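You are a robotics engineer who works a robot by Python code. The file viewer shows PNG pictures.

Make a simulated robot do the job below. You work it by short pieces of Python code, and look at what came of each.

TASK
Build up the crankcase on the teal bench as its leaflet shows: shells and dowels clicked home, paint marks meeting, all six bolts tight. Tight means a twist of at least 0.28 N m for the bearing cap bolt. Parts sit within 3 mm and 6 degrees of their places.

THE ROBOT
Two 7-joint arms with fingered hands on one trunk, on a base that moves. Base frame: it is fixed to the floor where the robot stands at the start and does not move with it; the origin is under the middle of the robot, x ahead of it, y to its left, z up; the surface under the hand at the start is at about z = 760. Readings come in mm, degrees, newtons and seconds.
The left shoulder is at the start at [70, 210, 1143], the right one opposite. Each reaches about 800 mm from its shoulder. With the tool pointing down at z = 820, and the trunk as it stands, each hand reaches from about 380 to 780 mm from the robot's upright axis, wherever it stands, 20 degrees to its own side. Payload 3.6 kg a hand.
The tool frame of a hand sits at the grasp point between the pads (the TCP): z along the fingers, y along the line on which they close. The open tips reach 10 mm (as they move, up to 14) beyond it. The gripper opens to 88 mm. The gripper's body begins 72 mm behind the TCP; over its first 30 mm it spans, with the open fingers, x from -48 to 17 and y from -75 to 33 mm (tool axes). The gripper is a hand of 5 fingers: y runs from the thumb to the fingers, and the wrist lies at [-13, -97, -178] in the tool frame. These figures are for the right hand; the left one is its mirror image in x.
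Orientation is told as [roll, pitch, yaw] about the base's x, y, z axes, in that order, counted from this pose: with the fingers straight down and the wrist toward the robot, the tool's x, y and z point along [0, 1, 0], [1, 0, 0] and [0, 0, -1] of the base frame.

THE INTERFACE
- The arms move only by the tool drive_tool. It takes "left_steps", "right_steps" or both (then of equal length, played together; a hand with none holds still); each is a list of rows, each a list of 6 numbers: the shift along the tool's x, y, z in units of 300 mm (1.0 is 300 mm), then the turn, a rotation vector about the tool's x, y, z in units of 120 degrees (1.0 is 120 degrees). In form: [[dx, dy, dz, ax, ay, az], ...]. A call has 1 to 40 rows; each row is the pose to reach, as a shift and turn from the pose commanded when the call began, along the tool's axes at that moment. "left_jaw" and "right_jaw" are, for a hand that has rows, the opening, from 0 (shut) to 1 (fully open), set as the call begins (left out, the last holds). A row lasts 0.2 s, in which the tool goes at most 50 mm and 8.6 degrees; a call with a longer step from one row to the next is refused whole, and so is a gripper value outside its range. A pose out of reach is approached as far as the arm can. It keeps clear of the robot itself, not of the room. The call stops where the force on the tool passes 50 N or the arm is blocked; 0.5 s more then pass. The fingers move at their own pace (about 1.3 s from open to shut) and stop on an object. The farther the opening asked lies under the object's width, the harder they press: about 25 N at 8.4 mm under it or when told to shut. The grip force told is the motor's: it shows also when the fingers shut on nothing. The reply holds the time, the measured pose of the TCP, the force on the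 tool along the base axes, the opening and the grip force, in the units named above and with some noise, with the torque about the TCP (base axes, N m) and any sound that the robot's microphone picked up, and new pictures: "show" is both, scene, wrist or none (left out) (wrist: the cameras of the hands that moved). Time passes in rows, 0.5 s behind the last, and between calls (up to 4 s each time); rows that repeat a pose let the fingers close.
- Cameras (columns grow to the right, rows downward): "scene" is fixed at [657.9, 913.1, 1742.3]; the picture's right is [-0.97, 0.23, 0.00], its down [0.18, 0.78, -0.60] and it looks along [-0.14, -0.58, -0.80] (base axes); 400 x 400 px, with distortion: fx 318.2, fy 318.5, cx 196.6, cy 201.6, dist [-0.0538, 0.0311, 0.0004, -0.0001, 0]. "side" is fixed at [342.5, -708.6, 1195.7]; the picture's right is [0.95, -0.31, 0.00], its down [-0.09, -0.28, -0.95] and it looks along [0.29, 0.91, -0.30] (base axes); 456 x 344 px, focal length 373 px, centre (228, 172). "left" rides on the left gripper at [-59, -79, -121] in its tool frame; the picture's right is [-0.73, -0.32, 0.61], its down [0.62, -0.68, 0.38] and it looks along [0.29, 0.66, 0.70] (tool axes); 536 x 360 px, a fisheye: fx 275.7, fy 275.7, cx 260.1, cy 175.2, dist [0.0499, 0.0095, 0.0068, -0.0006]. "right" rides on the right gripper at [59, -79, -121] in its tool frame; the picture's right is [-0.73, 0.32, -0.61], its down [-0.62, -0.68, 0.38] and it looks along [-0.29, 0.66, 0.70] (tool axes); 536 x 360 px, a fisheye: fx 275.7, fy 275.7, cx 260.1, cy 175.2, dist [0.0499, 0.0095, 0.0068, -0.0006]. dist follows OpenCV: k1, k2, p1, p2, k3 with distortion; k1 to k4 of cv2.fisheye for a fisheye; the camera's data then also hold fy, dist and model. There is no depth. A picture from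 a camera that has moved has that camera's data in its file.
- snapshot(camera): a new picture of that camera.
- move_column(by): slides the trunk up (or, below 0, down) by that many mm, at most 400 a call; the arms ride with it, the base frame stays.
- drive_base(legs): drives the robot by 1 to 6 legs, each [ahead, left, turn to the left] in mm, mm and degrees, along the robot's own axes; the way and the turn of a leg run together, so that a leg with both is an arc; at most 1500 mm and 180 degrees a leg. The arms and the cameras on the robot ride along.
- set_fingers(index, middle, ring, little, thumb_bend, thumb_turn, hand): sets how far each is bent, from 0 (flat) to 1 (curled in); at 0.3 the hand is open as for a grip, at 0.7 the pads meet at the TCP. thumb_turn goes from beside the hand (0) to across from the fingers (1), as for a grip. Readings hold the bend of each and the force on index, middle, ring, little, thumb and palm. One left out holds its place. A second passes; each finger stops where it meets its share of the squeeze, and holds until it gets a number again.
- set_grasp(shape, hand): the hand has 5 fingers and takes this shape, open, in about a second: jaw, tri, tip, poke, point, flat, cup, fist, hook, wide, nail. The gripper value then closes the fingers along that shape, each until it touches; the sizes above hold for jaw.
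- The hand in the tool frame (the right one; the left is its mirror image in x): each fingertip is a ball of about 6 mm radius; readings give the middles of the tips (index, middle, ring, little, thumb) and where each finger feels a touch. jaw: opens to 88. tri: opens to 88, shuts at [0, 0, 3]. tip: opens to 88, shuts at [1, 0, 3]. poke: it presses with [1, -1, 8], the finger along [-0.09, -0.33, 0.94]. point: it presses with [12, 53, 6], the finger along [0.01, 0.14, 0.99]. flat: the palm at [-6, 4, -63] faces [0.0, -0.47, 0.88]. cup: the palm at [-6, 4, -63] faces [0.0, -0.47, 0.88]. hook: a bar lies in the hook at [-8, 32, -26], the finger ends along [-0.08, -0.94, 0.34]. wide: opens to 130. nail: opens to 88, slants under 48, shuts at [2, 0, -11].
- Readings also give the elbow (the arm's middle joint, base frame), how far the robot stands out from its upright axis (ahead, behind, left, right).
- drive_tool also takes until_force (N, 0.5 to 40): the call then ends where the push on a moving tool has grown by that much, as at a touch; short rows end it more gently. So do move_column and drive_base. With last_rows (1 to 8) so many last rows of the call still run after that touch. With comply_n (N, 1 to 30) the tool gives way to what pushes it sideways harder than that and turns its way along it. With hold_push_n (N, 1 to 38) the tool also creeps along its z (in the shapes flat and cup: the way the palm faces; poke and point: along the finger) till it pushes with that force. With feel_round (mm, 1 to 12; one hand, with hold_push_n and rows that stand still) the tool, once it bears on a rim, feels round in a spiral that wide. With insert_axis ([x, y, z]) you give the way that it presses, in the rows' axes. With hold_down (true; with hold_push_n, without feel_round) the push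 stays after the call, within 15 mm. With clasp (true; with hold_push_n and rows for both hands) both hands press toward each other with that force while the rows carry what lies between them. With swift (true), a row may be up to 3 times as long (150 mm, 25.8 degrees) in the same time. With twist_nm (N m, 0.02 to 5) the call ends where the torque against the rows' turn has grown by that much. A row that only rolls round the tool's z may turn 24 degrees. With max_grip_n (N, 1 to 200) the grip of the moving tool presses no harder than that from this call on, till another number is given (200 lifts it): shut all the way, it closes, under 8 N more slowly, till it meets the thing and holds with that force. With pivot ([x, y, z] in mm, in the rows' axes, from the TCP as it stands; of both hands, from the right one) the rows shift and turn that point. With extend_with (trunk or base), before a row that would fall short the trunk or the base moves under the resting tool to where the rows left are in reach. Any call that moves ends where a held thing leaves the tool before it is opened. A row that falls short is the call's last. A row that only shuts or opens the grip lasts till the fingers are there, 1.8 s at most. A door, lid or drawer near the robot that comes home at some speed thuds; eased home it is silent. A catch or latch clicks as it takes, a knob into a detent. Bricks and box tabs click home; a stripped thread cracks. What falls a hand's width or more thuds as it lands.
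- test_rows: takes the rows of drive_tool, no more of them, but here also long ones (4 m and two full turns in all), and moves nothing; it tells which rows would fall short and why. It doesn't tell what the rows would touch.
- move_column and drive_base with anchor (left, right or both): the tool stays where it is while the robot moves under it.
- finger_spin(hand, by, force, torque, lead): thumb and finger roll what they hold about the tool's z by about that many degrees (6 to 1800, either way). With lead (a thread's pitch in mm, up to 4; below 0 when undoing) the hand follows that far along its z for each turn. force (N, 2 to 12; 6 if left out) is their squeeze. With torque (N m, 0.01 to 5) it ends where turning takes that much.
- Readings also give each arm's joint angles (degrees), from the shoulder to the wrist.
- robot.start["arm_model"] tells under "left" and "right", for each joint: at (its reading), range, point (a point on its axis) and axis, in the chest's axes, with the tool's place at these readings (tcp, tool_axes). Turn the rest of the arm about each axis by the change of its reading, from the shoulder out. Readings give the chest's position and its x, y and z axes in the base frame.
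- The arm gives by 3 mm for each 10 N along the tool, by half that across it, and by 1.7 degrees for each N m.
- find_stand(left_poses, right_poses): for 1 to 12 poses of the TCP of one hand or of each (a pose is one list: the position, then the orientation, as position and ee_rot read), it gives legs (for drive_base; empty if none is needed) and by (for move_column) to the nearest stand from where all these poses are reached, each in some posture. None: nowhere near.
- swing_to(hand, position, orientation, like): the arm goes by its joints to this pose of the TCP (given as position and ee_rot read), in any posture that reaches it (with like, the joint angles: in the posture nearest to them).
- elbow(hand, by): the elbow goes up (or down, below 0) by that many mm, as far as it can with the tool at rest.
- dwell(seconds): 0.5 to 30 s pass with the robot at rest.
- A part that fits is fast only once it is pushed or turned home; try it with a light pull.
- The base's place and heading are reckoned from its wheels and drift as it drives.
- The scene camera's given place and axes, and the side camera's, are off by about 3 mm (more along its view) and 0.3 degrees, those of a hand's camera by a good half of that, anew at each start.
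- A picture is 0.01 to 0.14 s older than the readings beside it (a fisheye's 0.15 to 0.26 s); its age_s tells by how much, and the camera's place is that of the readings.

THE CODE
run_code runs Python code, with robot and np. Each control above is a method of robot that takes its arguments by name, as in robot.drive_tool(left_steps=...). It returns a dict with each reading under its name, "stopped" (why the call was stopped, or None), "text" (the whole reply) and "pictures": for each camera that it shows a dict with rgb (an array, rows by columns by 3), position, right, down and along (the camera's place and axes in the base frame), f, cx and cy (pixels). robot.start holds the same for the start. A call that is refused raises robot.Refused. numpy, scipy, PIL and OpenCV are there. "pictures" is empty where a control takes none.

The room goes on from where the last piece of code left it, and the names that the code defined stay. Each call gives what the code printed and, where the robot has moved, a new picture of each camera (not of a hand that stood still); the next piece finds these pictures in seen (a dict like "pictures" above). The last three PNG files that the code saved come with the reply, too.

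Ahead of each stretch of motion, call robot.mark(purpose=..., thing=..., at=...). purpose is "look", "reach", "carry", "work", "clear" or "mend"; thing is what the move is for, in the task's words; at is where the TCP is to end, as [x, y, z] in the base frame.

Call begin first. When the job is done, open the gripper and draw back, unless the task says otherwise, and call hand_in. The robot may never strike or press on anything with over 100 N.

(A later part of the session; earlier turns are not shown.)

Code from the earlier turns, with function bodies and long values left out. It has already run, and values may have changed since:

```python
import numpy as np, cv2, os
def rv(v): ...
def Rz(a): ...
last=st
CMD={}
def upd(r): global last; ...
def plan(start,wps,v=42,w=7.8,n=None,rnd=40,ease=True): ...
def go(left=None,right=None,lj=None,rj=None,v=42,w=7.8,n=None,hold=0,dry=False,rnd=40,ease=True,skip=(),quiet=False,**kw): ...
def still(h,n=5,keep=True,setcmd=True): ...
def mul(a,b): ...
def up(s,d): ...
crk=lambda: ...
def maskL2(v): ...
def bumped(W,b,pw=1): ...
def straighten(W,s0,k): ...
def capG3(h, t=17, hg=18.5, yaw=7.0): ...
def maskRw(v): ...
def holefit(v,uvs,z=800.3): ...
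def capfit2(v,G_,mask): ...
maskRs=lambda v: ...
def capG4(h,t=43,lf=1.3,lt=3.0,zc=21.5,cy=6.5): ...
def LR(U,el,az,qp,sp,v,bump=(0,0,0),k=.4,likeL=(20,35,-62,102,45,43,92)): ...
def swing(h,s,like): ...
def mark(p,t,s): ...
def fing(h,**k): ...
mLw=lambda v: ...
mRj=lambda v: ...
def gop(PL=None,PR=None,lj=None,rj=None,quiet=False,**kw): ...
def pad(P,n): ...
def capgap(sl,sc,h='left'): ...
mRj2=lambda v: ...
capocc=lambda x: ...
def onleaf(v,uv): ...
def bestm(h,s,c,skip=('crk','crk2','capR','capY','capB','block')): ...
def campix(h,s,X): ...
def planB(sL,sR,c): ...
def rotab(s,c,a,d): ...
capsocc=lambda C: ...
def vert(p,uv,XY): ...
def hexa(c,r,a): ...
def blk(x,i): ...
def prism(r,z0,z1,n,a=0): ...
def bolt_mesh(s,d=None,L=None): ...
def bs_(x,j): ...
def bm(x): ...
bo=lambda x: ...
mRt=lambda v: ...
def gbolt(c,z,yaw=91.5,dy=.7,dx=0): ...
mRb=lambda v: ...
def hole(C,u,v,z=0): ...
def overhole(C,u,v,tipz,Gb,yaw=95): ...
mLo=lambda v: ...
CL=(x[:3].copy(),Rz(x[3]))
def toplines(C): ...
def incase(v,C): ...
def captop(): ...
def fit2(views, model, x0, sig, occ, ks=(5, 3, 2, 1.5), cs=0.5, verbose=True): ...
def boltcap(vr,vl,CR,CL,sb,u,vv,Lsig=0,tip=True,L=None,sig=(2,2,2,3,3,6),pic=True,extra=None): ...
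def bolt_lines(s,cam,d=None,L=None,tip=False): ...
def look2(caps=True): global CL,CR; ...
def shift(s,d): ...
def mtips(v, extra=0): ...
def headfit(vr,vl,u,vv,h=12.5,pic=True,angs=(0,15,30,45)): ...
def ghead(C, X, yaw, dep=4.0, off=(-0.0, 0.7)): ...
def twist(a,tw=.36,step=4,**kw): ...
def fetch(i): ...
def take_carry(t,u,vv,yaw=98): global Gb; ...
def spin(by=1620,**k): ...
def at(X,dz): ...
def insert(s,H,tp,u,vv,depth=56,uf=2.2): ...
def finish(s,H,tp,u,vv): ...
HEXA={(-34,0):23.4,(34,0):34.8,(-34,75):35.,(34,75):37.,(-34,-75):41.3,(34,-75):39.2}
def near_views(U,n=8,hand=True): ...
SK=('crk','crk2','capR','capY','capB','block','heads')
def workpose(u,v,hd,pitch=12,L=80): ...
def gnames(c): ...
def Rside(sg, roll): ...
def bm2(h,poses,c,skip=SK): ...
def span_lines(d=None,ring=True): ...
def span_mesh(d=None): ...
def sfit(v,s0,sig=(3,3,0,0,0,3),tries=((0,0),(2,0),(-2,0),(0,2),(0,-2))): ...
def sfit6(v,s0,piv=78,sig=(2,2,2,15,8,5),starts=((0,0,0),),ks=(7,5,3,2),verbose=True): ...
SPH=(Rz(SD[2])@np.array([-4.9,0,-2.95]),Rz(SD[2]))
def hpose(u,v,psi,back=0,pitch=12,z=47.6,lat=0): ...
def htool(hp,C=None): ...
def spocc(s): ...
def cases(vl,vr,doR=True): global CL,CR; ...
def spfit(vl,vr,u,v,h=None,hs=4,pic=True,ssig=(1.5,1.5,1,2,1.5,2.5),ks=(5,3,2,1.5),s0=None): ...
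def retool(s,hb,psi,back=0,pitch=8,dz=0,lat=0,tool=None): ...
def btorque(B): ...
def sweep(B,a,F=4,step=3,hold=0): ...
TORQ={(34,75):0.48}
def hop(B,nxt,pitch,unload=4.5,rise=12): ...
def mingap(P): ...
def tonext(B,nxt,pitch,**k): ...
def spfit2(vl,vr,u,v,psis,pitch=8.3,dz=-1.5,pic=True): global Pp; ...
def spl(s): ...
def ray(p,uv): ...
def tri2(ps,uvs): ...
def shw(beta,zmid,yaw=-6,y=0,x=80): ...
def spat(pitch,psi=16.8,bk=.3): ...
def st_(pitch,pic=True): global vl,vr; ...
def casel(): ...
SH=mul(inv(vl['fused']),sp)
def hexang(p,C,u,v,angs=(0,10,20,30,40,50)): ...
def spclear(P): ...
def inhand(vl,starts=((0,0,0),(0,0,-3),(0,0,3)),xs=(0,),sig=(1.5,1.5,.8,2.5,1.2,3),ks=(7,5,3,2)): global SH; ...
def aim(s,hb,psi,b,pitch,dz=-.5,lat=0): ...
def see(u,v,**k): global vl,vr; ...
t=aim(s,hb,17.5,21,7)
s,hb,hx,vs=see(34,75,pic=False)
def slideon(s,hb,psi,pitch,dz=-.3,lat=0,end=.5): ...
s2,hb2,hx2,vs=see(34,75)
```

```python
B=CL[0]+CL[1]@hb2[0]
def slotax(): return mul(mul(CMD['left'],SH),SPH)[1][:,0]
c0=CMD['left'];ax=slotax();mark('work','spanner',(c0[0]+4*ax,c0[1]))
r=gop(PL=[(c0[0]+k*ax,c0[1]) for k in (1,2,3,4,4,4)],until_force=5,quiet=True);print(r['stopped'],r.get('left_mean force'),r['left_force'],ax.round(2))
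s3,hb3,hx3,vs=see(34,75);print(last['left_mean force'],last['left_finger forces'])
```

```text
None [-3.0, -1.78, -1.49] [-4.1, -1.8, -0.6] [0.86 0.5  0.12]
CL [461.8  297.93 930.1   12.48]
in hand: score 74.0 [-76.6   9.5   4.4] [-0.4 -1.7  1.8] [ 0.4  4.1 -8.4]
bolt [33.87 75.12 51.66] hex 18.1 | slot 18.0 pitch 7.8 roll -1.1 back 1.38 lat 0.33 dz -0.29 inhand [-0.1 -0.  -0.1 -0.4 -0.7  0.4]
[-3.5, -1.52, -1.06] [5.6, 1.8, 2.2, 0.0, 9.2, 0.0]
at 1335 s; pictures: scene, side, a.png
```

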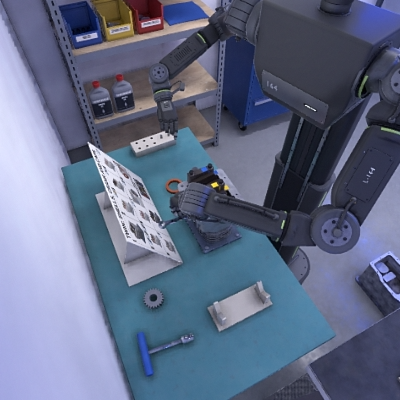

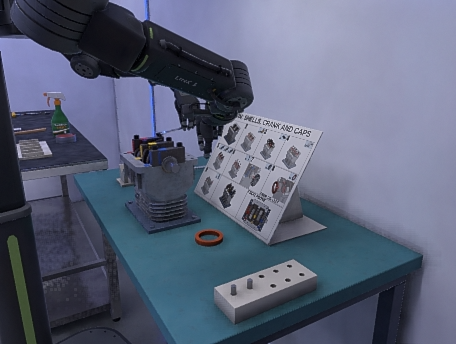

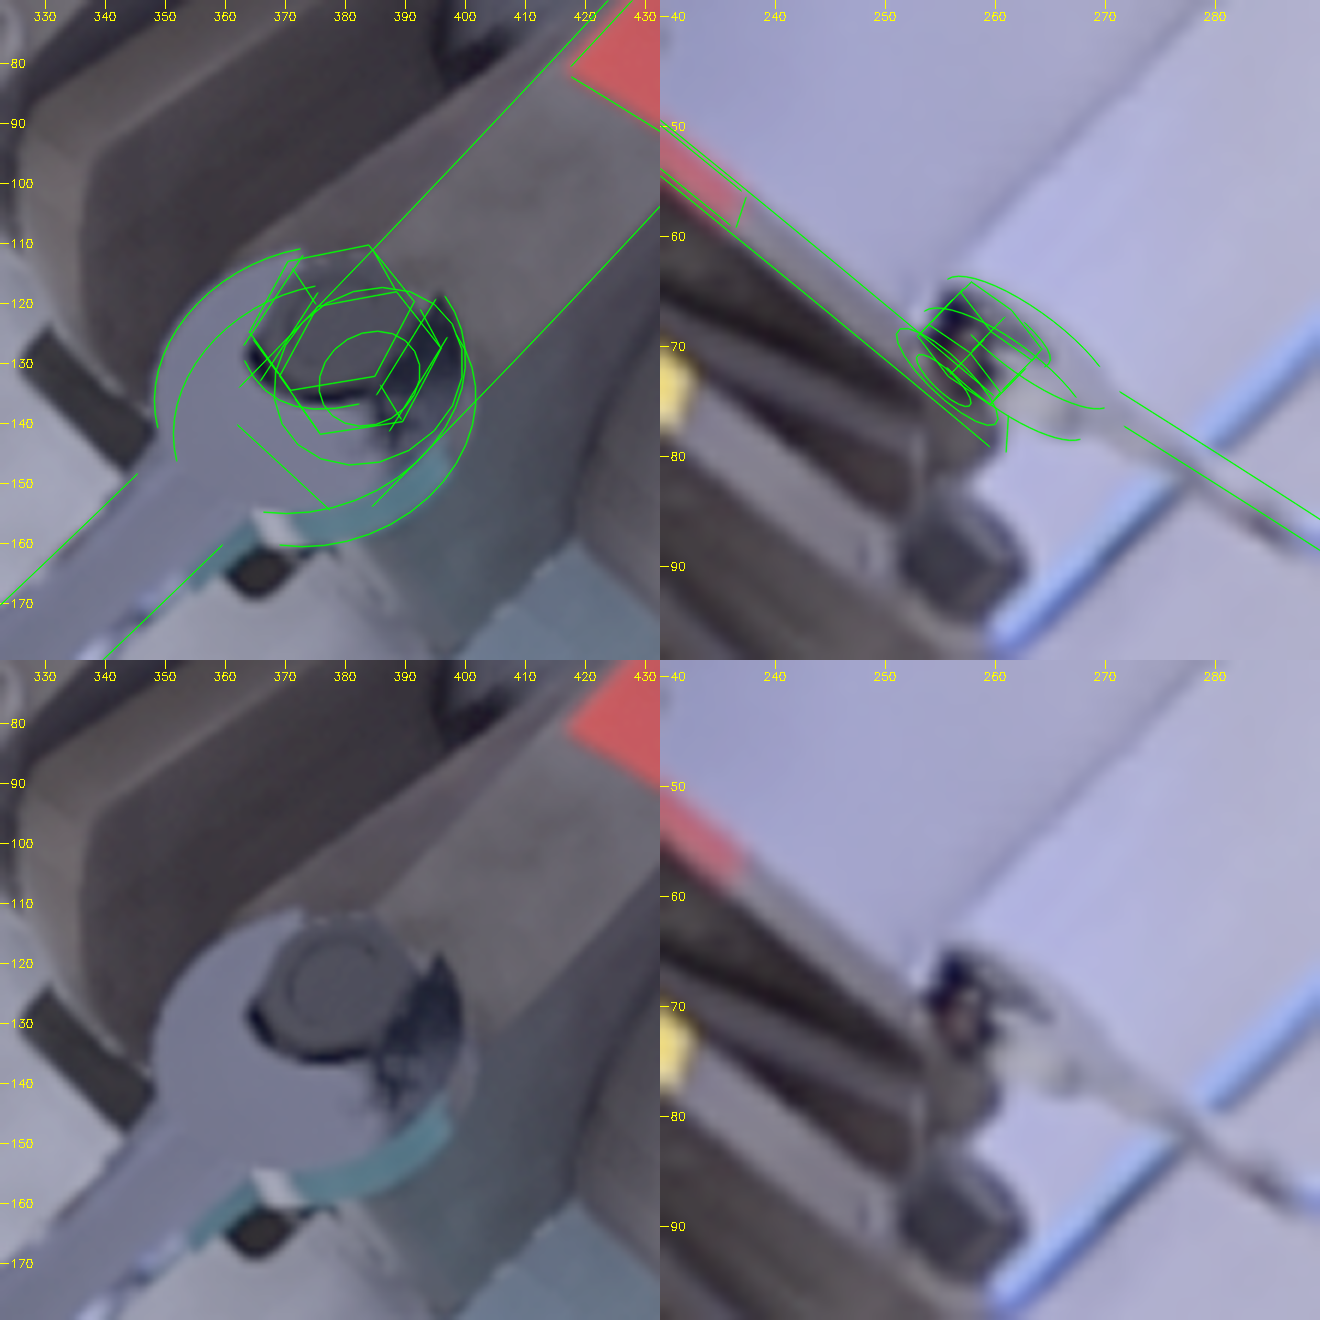

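```python
c=CMD['left'];ax=slotax();gop(PL=[(c[0]-2.4*ax,c[1])]*3,quiet=True);print(last['left_mean force'])
mark('work','bearing cap bolt',B+Rz(-15)@(CMD['left'][0]-B))
sweep(B,15,8,hold=3);btorque(B);print(last['left_touch'])
vl=still('left',8,setcmd=False);vr=still('right',8);btorque(B);cases(vl,vr,False);SH0=SH;inhand(vl)
s3,hb3,hx3,vs=spfit(vl,vr,34,75,h=5,hs=6,ssig=(1,1,1,2,1.2,1.5),ks=(4,3,2,1.5));SH=SH0
```

```text
[-0.63, -1.0, -0.91]
turned 15.1 None F [-1.3, 5.7, -1.0] T [0.01, 0.01, 0.05] []
torque 0.49 (lever part 0.44 Tz 0.05 ) radial -0.91 Fz -0.68 ff [4.4, 0.9, 0.3, 0.0, 11.2, 0.1] None
[[-5.8, 3.3, 3.4], [9.1, 0.5, 3.4], None, None, [0.0, -9.5, 3.0]]
torque 0.491 (lever part 0.441 Tz 0.05 ) radial -0.35 Fz -0.39 ff [4.6, 0.8, 0.5, 0.0, 11.5, 0.0] None
CL [461.14 296.96 929.69  12.44]
in hand: score 68.3 [-75.3  11.9   4.1] [ 0.2 -3.2  1.9] [  0.8   3.9 -11.3]
bolt [33.75 75.02 51.7 ] hex 7.8 | slot 5.8 pitch 7.3 roll -0.3 back 1.55 lat 0.77 dz -0.23 inhand [-0.2 -0.1 -0.5 -0.2 -0.3  0.2]
at 1338 s; pictures: scene, left, side, a.png
```

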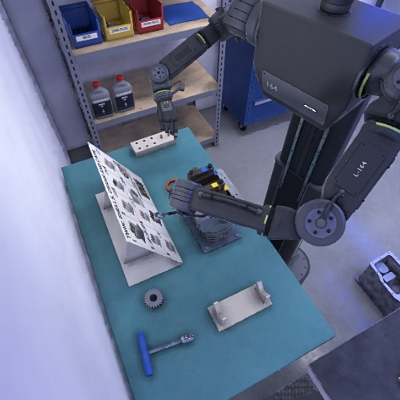

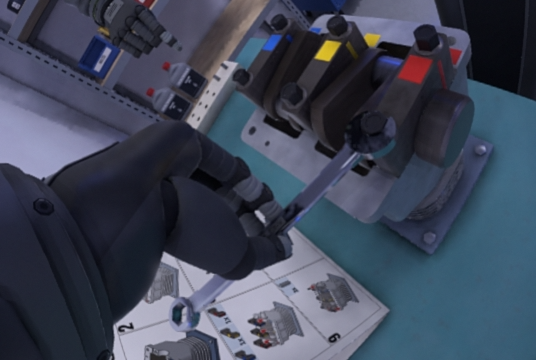

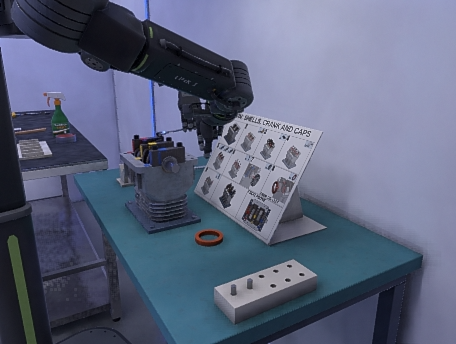

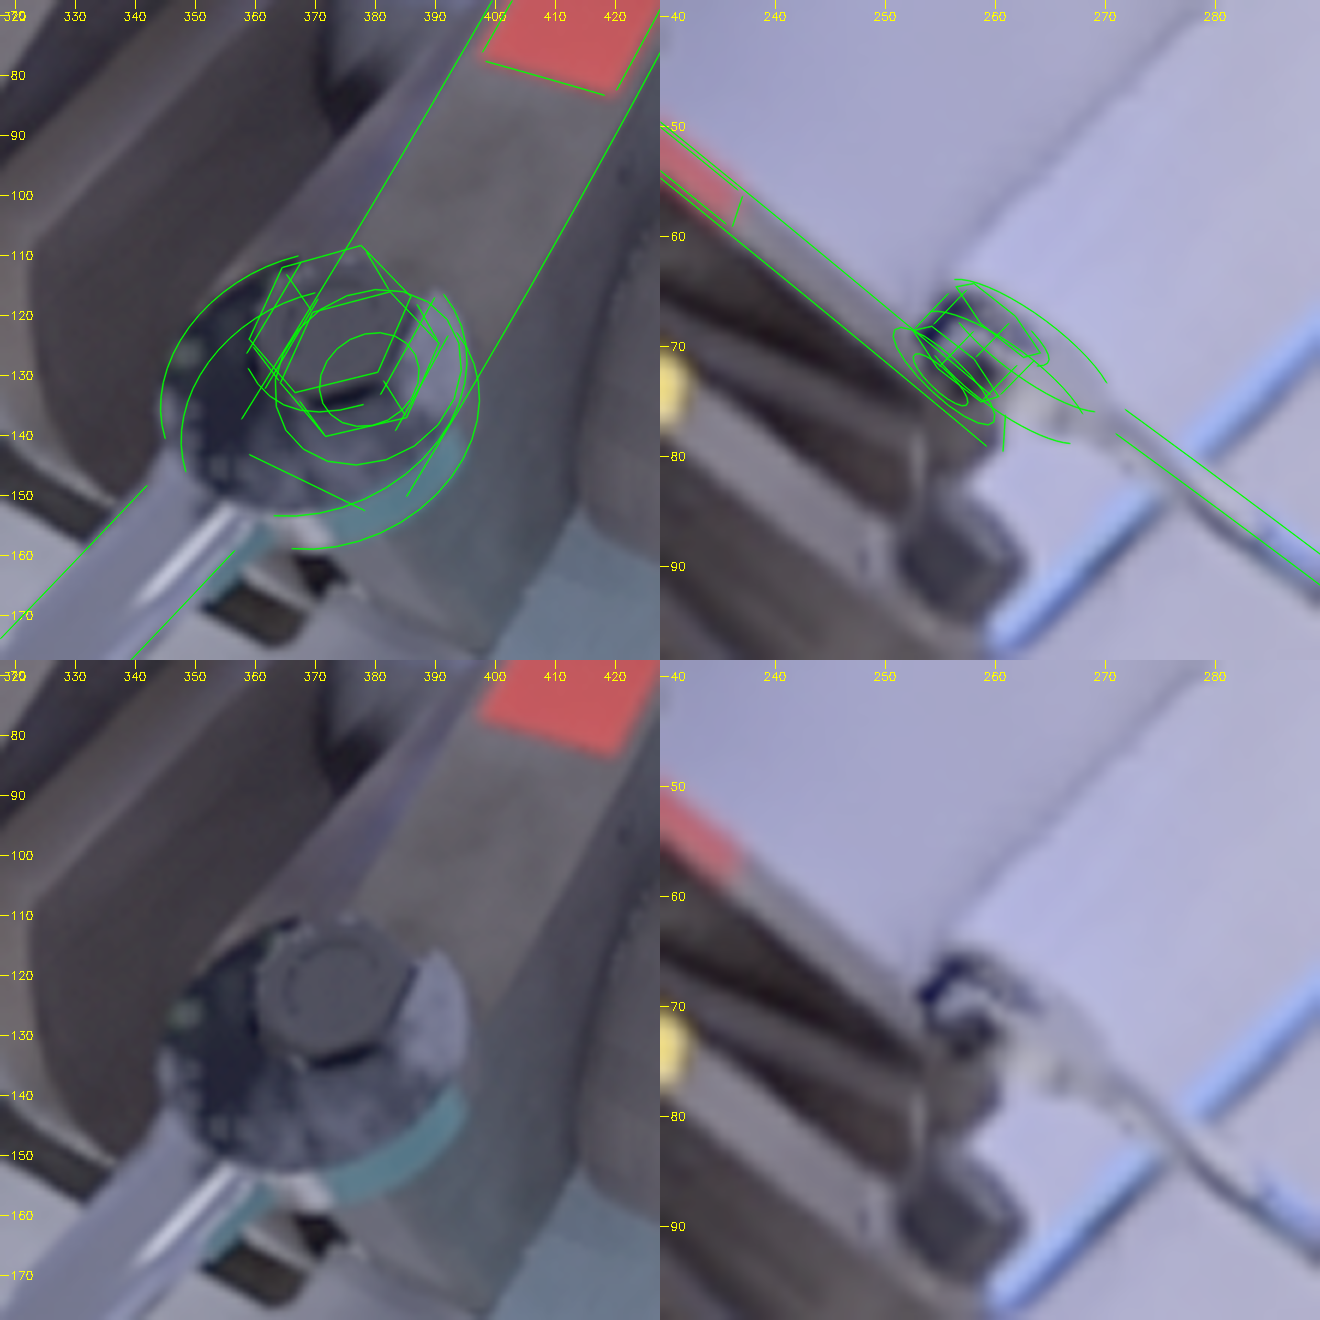

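```python
TORQ[(34,75)]=.49
def turnback(B,a):
    c=CMD['left'];t=(B+Rz(a)@(c[0]-B),Rz(a)@c[1]);gop(PL=[t,t,t],quiet=True);return btorque(B)
mark('work','spanner',up(CMD['left'],10))
turnback(B,3.2)
for k in range(2):
    t=up(CMD['left'],1.5);r=gop(PL=[t]*3,until_force=3.5,quiet=True);print(r['stopped'],r.get('left_mean force'),r['left_torque'],r['left_finger forces'],r['left_touch'])
vl=still('left',8,setcmd=False);vr=still('right',8);cases(vl,vr,False);inhand(vl)
s3,hb3,hx3,vs=spfit(vl,vr,34,75,h=6,hs=6,ssig=(1,1,1,2,1.2,1.5),ks=(4,3,2,1.5))
```

```text
torque 0.22 (lever part 0.17 Tz 0.05 ) radial -0.08 Fz -0.72 ff [5.5, 1.5, 1.8, 0.0, 10.1, 0.1] None
None [-0.91, 0.99, -1.3] [-0.01, -0.01, 0.0] [5.4, 1.5, 1.9, 0.0, 9.9, 0.0] [[-6.1, 4.1, 4.0], [8.1, 2.8, 2.7], [23.0, -0.4, 0.1], None, [0.8, -9.9, 2.2]]
None [-2.02, 0.29, -2.0] [-0.02, -0.02, 0.02] [4.9, 1.3, 2.8, 0.0, 10.2, 0.0] [[-6.2, 5.0, 4.8], [8.5, 2.4, 3.2], [22.8, -0.3, 0.6], None, [1.5, -8.7, 2.6]]
CL [461.25 296.55 930.31  12.41]
in hand: score 62.7 [-75.5   9.6   6. ] [ 0.4 -2.9  2. ] [ 0.9  5.2 -9.4]
bolt [33.78 75.07 51.63] hex 6.8 | slot 7.0 pitch 9.1 roll -0.5 back 1.44 lat 0.89 dz -0.34 inhand [-0.3 -0.3 -0.5  0.1 -0.8  0.3]
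at 1341 s; pictures: scene, left, side, a.png
```

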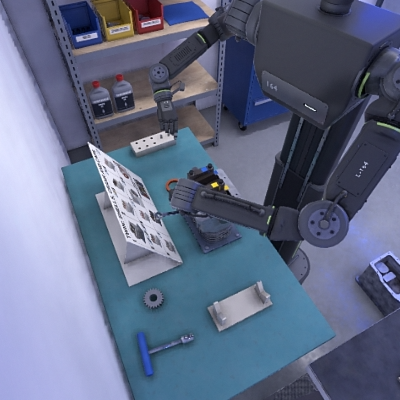

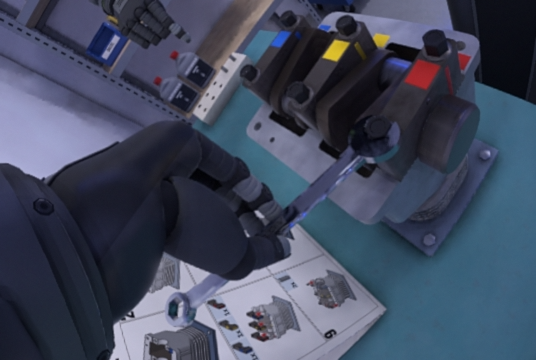

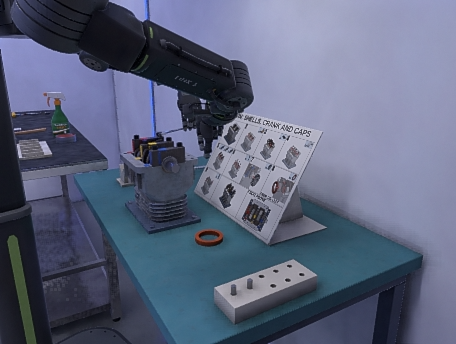

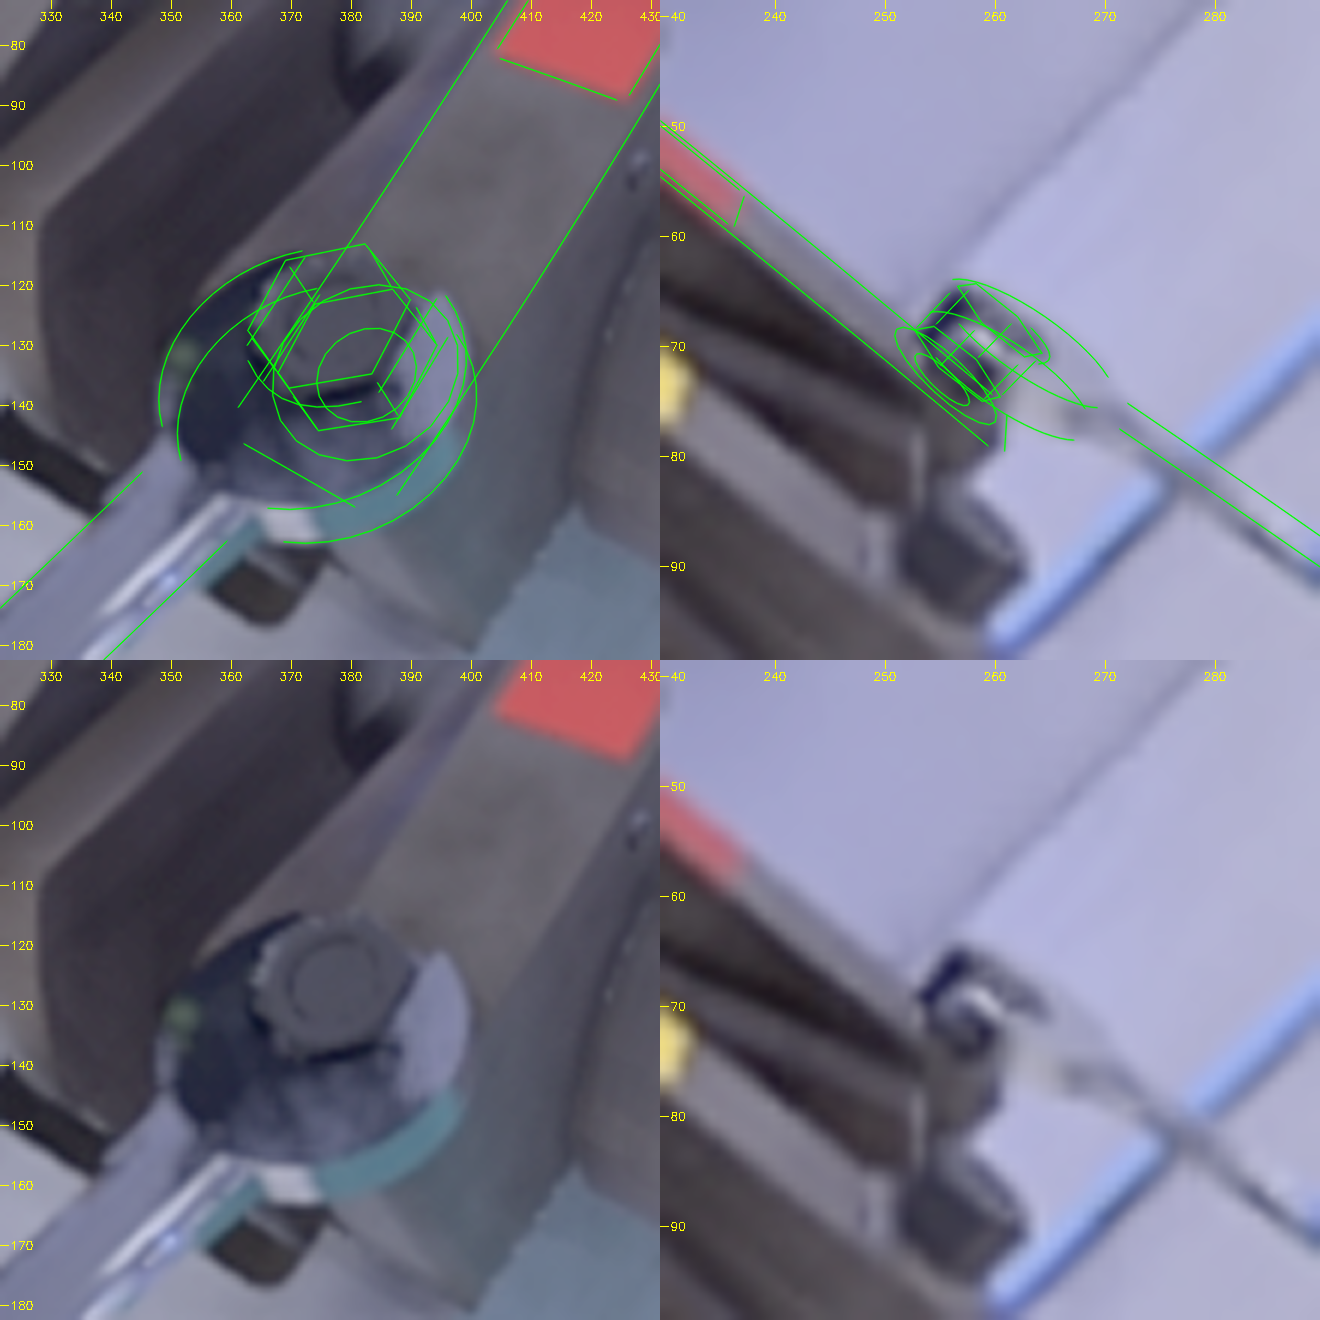

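```python
for k in range(3):
    t=up(CMD['left'],1.5);r=gop(PL=[t]*3,until_force=3.5,quiet=True);print(r['stopped'],r.get('left_mean force'),r['left_torque'],r['left_finger forces'],r.get('left_touch'),r.get('sound'))
    F=r.get('left_mean force',r['left_force'])
    if r['stopped'] or F[2]<-4.5 or F[2]>-1.3: break
vl=still('left',8,setcmd=False);vr=still('right',8);cases(vl,vr,False);inhand(vl,starts=((0,0,0),(0,-2,0),(0,3,0)))
s3,hb3,hx3,vs=spfit(vl,vr,34,75,h=6,hs=6,ssig=(1,1,1,2,1.2,1.5),ks=(4,3,2,1.5))
```

```text
None [-2.3, 1.22, -1.92] [-0.01, -0.04, 0.0] [4.4, 0.6, 3.5, 0.1, 10.7, 0.0] [[-5.7, 3.2, 4.6], [9.3, 3.2, 3.9], [21.3, 0.1, 0.5], None, [-0.7, -9.5, 2.5]] None
None [-2.01, 0.94, -2.3] [-0.01, -0.03, -0.04] [4.8, 0.8, 3.5, 0.0, 10.5, 0.0] [[-5.2, 3.6, 3.9], [9.3, 1.9, 4.3], [22.4, 0.2, 1.0], None, [0.7, -8.6, 2.9]] None
None [-2.22, 0.72, -1.78] [0.02, 0.0, -0.02] [4.9, 0.7, 4.1, 0.0, 10.7, 0.1] [[-5.9, 4.4, 4.3], [8.4, 1.8, 4.4], [22.0, 0.8, -0.9], None, [0.1, -8.7, 2.3]] None
CL [461.14 296.47 930.27  12.42]
in hand: score 62.8 [-75.6   9.5  10.6] [ 0.  -2.5  2.1] [ 2.4  8.4 -9.1]
bolt [33.65 74.95 51.5 ] hex 6.7 | slot 7.1 pitch 12.8 roll -0.8 back 1.85 lat 0.9 dz -0.48 inhand [-0.4 -0.1 -0.1 -0.6 -1.1  0.6]
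at 1344 s; pictures: scene, left, side, a.png
```

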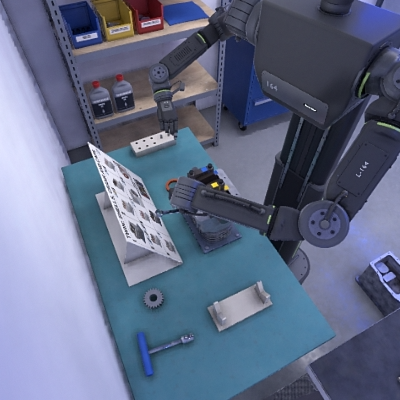

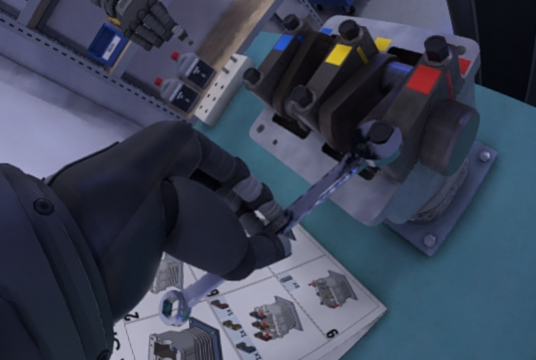

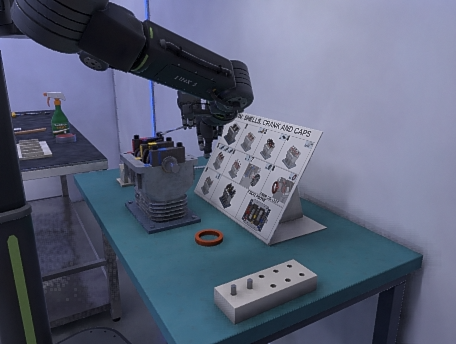

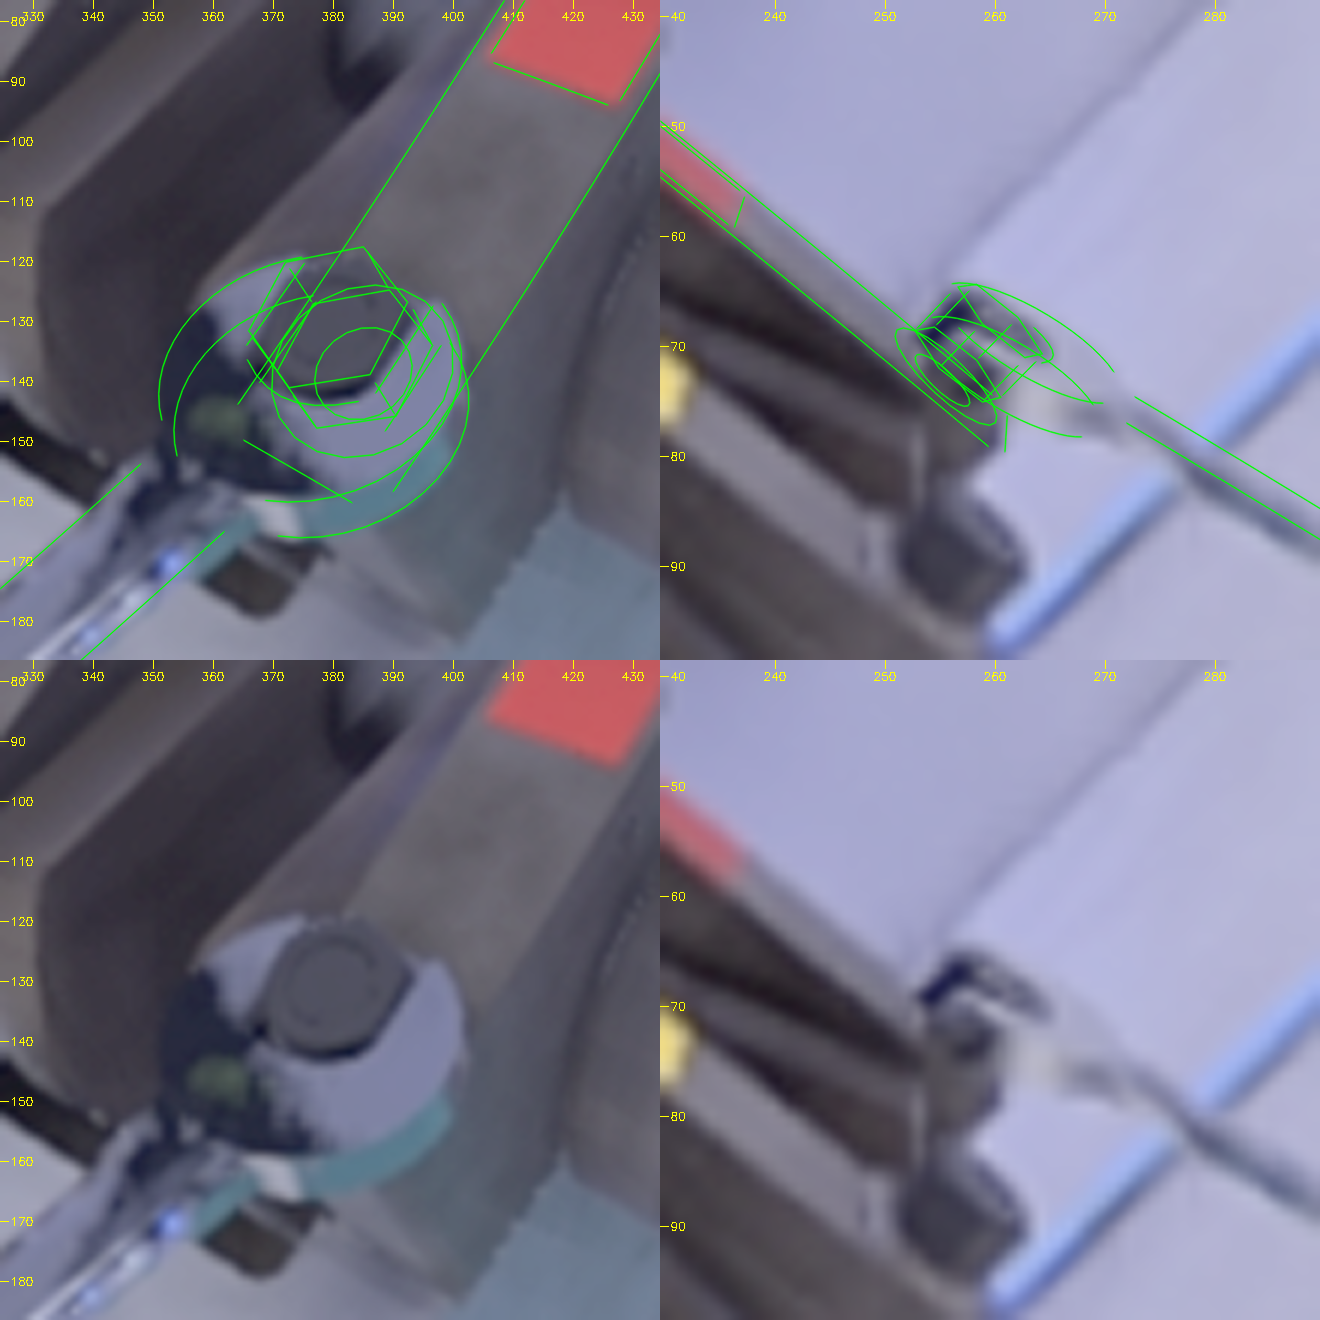

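```python
import inspect
def spforce():
    F=np.array(last.get('left_mean force',last['left_force']));ax=slotax();la=np.cross([0,0,1],ax);la/=np.linalg.norm(la);n=np.cross(ax,la)
    Fg=F-np.array([0,0,-SPW])
    return np.array([Fg@ax,Fg@la,Fg@n])
SPW=0.8
def tilt(a,out=0,upm=0,F=3):
    c=CMD['left'];Hh=mul(mul(c,SH),SPH);ax=Hh[1][:,0];la=np.cross([0,0,1],ax);la/=np.linalg.norm(la)
    R=rv(-a*la);t=(Hh[0]+R@(c[0]-Hh[0])+out*(R@ax)+np.array([0,0,upm]),R@c[1])
    return t
Hh=mul(mul(CMD['left'],SH),SPH);print(Hh[0].round(1),B.round(1),spforce().round(2))
go(left=[tilt(18)],dry=True,skip=SK)
```

```text
[479.2 379.2 979.7] [478.2 378.  981.6] [-1.87  1.45 -0.47]
left 4 {'worst': (93, 'case', 0), 'jm': 15, 'err': np.float64(0.0), 'q': array([ 50.,  19., -79., 101.,  62., -61., -54.])}
every row is in reach
left fingertips at the last pose, as now bent (base frame): [[547.0, 374.0, 1014.0], [561.0, 374.0, 1019.0], [573.0, 375.0, 1028.0], [581.0, 374.0, 1041.0], [552.0, 394.0, 1020.0]]
at 1344 s; pictures: scene, side
```

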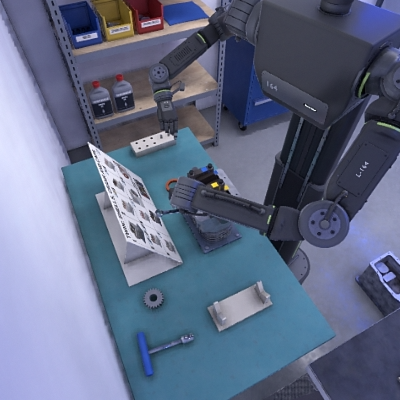

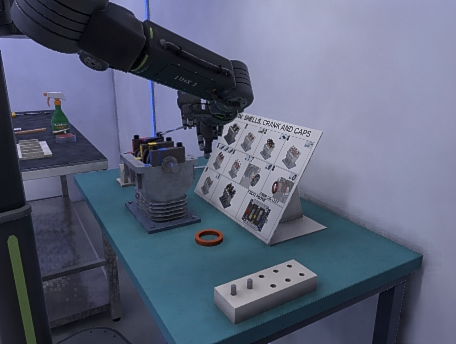

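```python
def tilt(a,out=0,upm=0):
    c=CMD['left'];Hc=B-[0,0,3.8];ax=slotax();la=np.cross([0,0,1],ax);la/=np.linalg.norm(la)
    R=rv(-a*la);return (Hc+R@(c[0]-Hc)+out*(R@ax)+np.array([0,0,upm]),R@c[1])
mark('work','bearing cap bolt',tilt(12))
for i in range(4):
    f=spforce();t=tilt(3,float(np.clip((f[0]+3)*.3,-.5,.5)))
    r=gop(PL=[t,t,t],quiet=True,until_force=3)
    f=spforce();print(i,'pitch',round(np.degrees(np.arcsin(slotax()[2])),1),r['stopped'],f.round(2),r['left_torque'],r['left_finger forces'],r.get('sound'))
    if r['stopped'] or f[0]>-.7: break
```

```text
0 pitch 14.8 None [-1.92  2.05 -0.63] [0.04, 0.01, -0.02] [4.9, 0.9, 3.2, 0.0, 10.1, 0.1] None
1 pitch 17.8 None [-2.83  1.35 -0.61] [0.04, -0.03, -0.07] [5.3, 1.2, 3.4, 0.0, 10.5, 0.0] None
2 pitch 20.8 None [-2.76  1.45 -0.53] [0.03, -0.03, 0.0] [4.9, 1.5, 3.6, 0.0, 10.8, 0.0] None
3 pitch 23.8 None [-2.58  0.98 -0.66] [0.02, -0.02, 0.0] [5.1, 1.5, 3.6, 0.1, 10.9, 0.0] None
at 1348 s; pictures: scene, left, side
```

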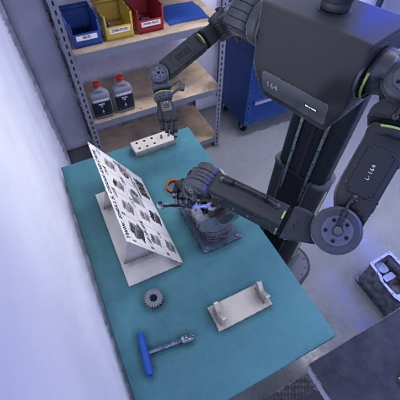

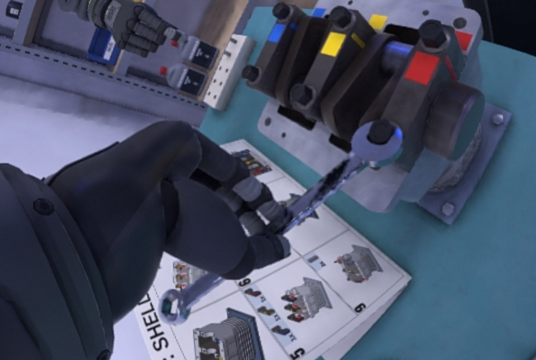

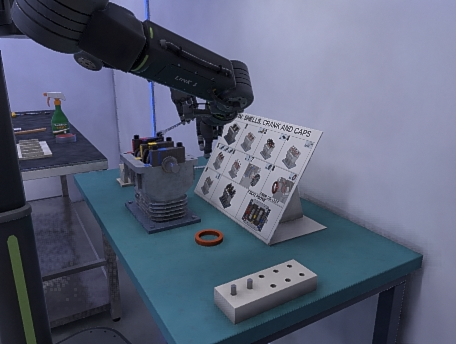

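```python
HEXA[(34,75)]=7.0
s,hb,hx,vs=see(34,75)
print(spforce().round(2))
```

```text
CL [461.   297.18 930.27  12.36]
in hand: score 69.2 [-75.7   9.2  10.6] [-0.2 -3.3  2.1] [ 1.9  8.4 -9.4]
bolt [33.71 74.91 51.64] hex 9.5 | slot 7.8 pitch 24.4 roll -1.3 back 2.69 lat 0.74 dz -1.42 inhand [-0.6 -0.1 -0.9 -0.4 -0.8  0.7]
[-2.89  1.59 -0.33]
at 1348 s; pictures: scene, side, a.png
```

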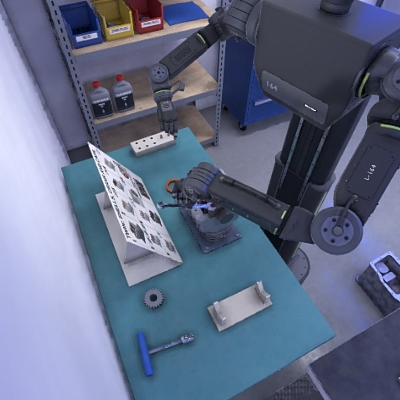

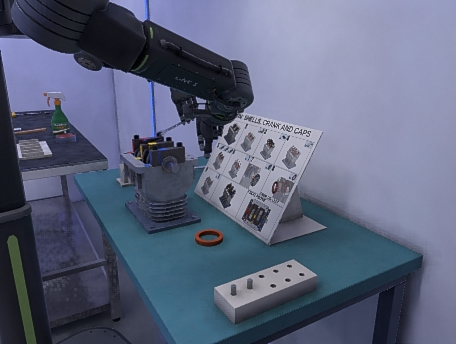

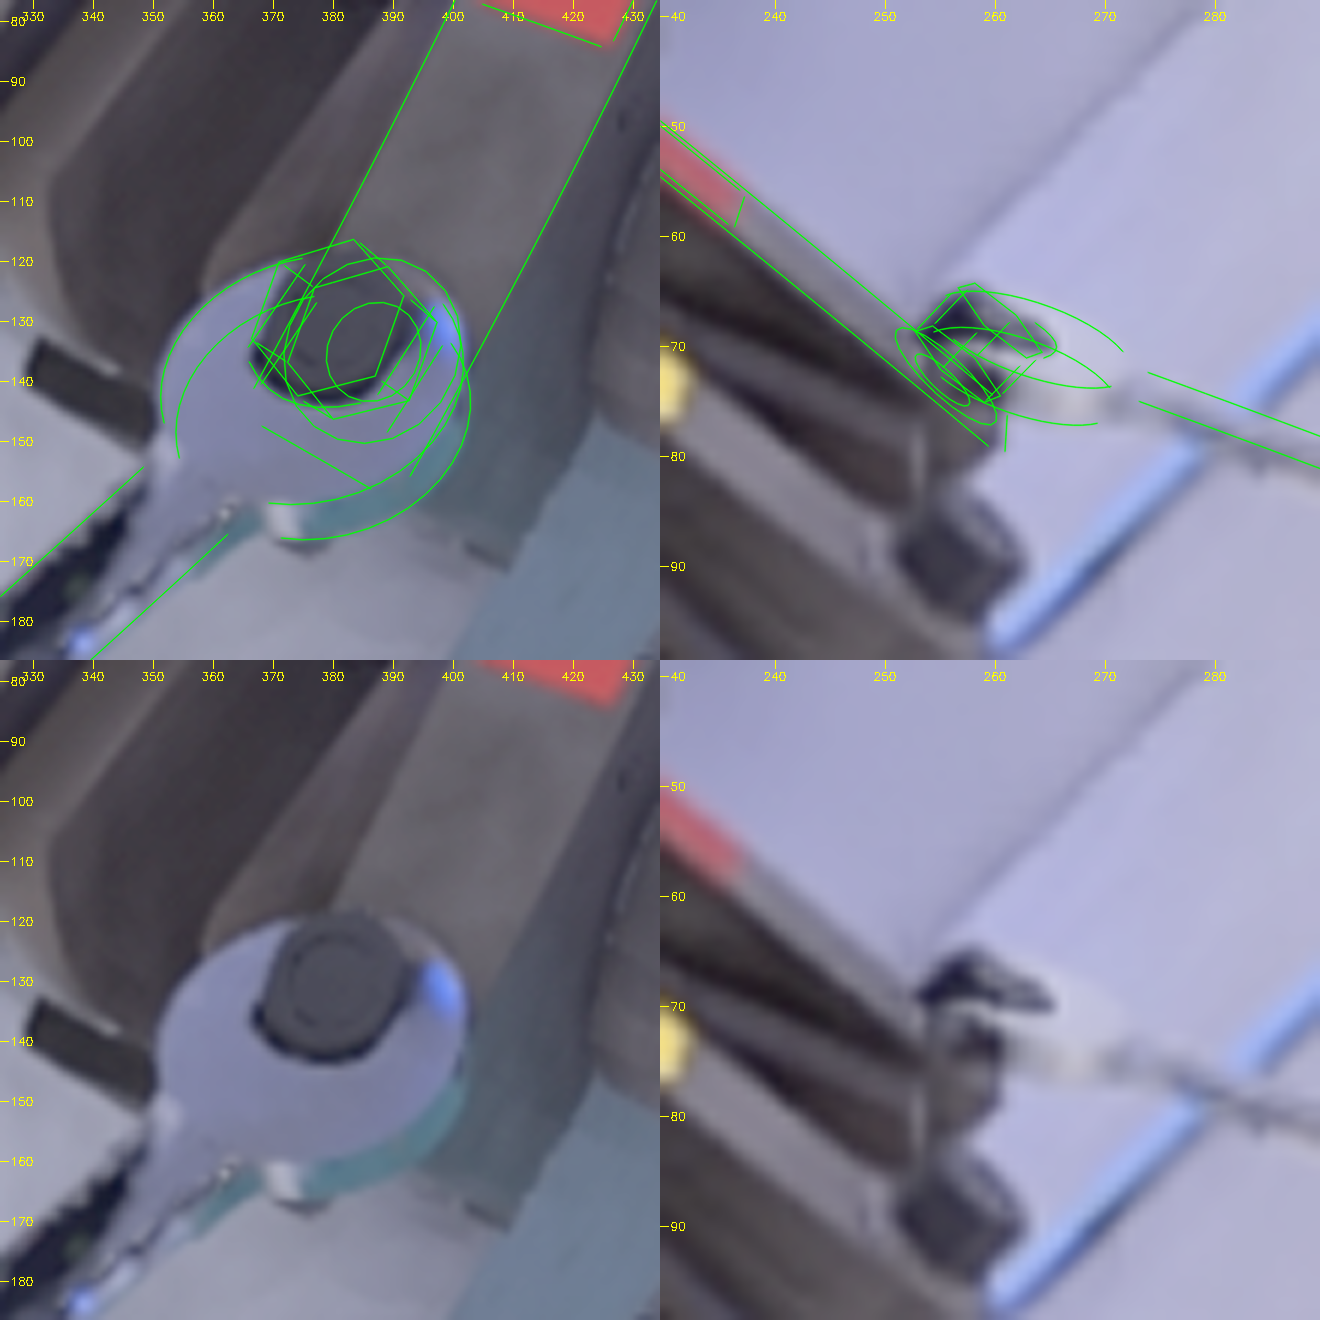

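```python
def pull(d,lat=0,F=3):
    c=CMD['left'];ax=slotax();la=np.cross([0,0,1],ax);la/=np.linalg.norm(la)
    Hc=B-[0,0,3.8];a=np.degrees(lat/80)
    t=(Hc+Rz(a)@(c[0]-Hc)+d*ax,Rz(a)@c[1]);r=gop(PL=[t,t,t],quiet=True,until_force=F);f=spforce()
    print('pull',round(d,2),'lat',round(lat,2),r['stopped'],f.round(2),r['left_torque'],r['left_finger forces'],r.get('sound'));return f
mark('work','bearing cap bolt',(CMD['left'][0]+4*slotax(),CMD['left'][1]))
f=spforce()
for i in range(4):
    f=pull(.7,float(np.clip(f[1]*.5,-.8,.8)))
    if last['stopped'] or f[0]<-5.5 or f[0]>-.5: break
```

```text
pull 0.7 lat 0.79 None [-3.42  1.42 -0.65] [0.01, 0.0, -0.06] [5.2, 1.5, 3.8, 0.0, 10.5, 0.0] None
pull 0.7 lat 0.71 None [-4.25  1.39 -0.61] [0.0, 0.03, -0.03] [5.0, 1.5, 3.7, 0.0, 10.5, 0.1] None
pull 0.7 lat 0.7 None [-3.9   1.82 -0.34] [0.0, 0.03, -0.06] [4.9, 1.5, 3.9, 0.0, 10.4, 0.0] None
pull 0.7 lat 0.8 None [-1.85  1.02 -0.11] [0.04, 0.02, -0.01] [5.3, 1.8, 3.4, 0.0, 10.6, 0.0] None
at 1351 s; pictures: scene, left, side
```

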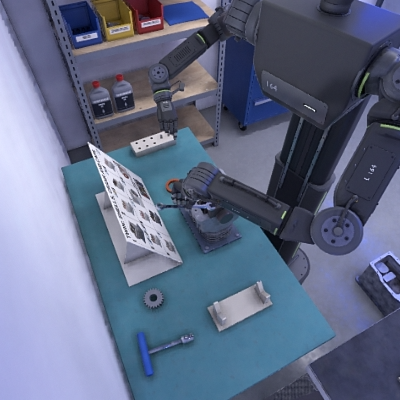

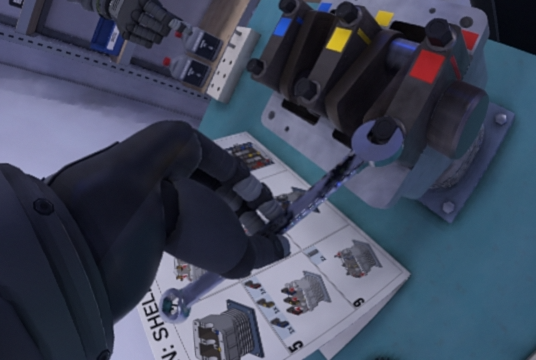

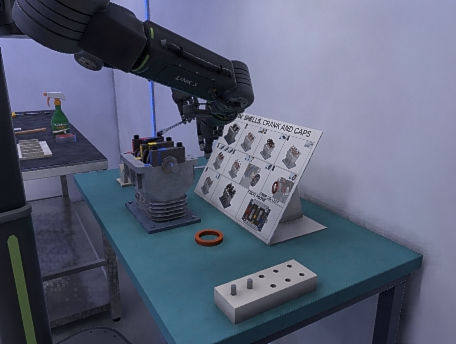

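```python
s,hb,hx,vs=see(34,75)
print(spforce().round(2))
```

```text
CL [460.83 297.77 930.31  12.36]
in hand: score 71.5 [-75.7   9.6  10.9] [-0.1 -2.6  1.8] [ 1.   8.9 -9.2]
bolt [33.85 74.95 51.63] hex 10.7 | slot 9.2 pitch 23.9 roll -2.3 back 5.56 lat 0.4 dz 0.27 inhand [-0.2 -0.1 -0.7 -1.  -0.3  0.3]
[-0.14  0.67  0.07]
at 1352 s; pictures: scene, side, a.png
```

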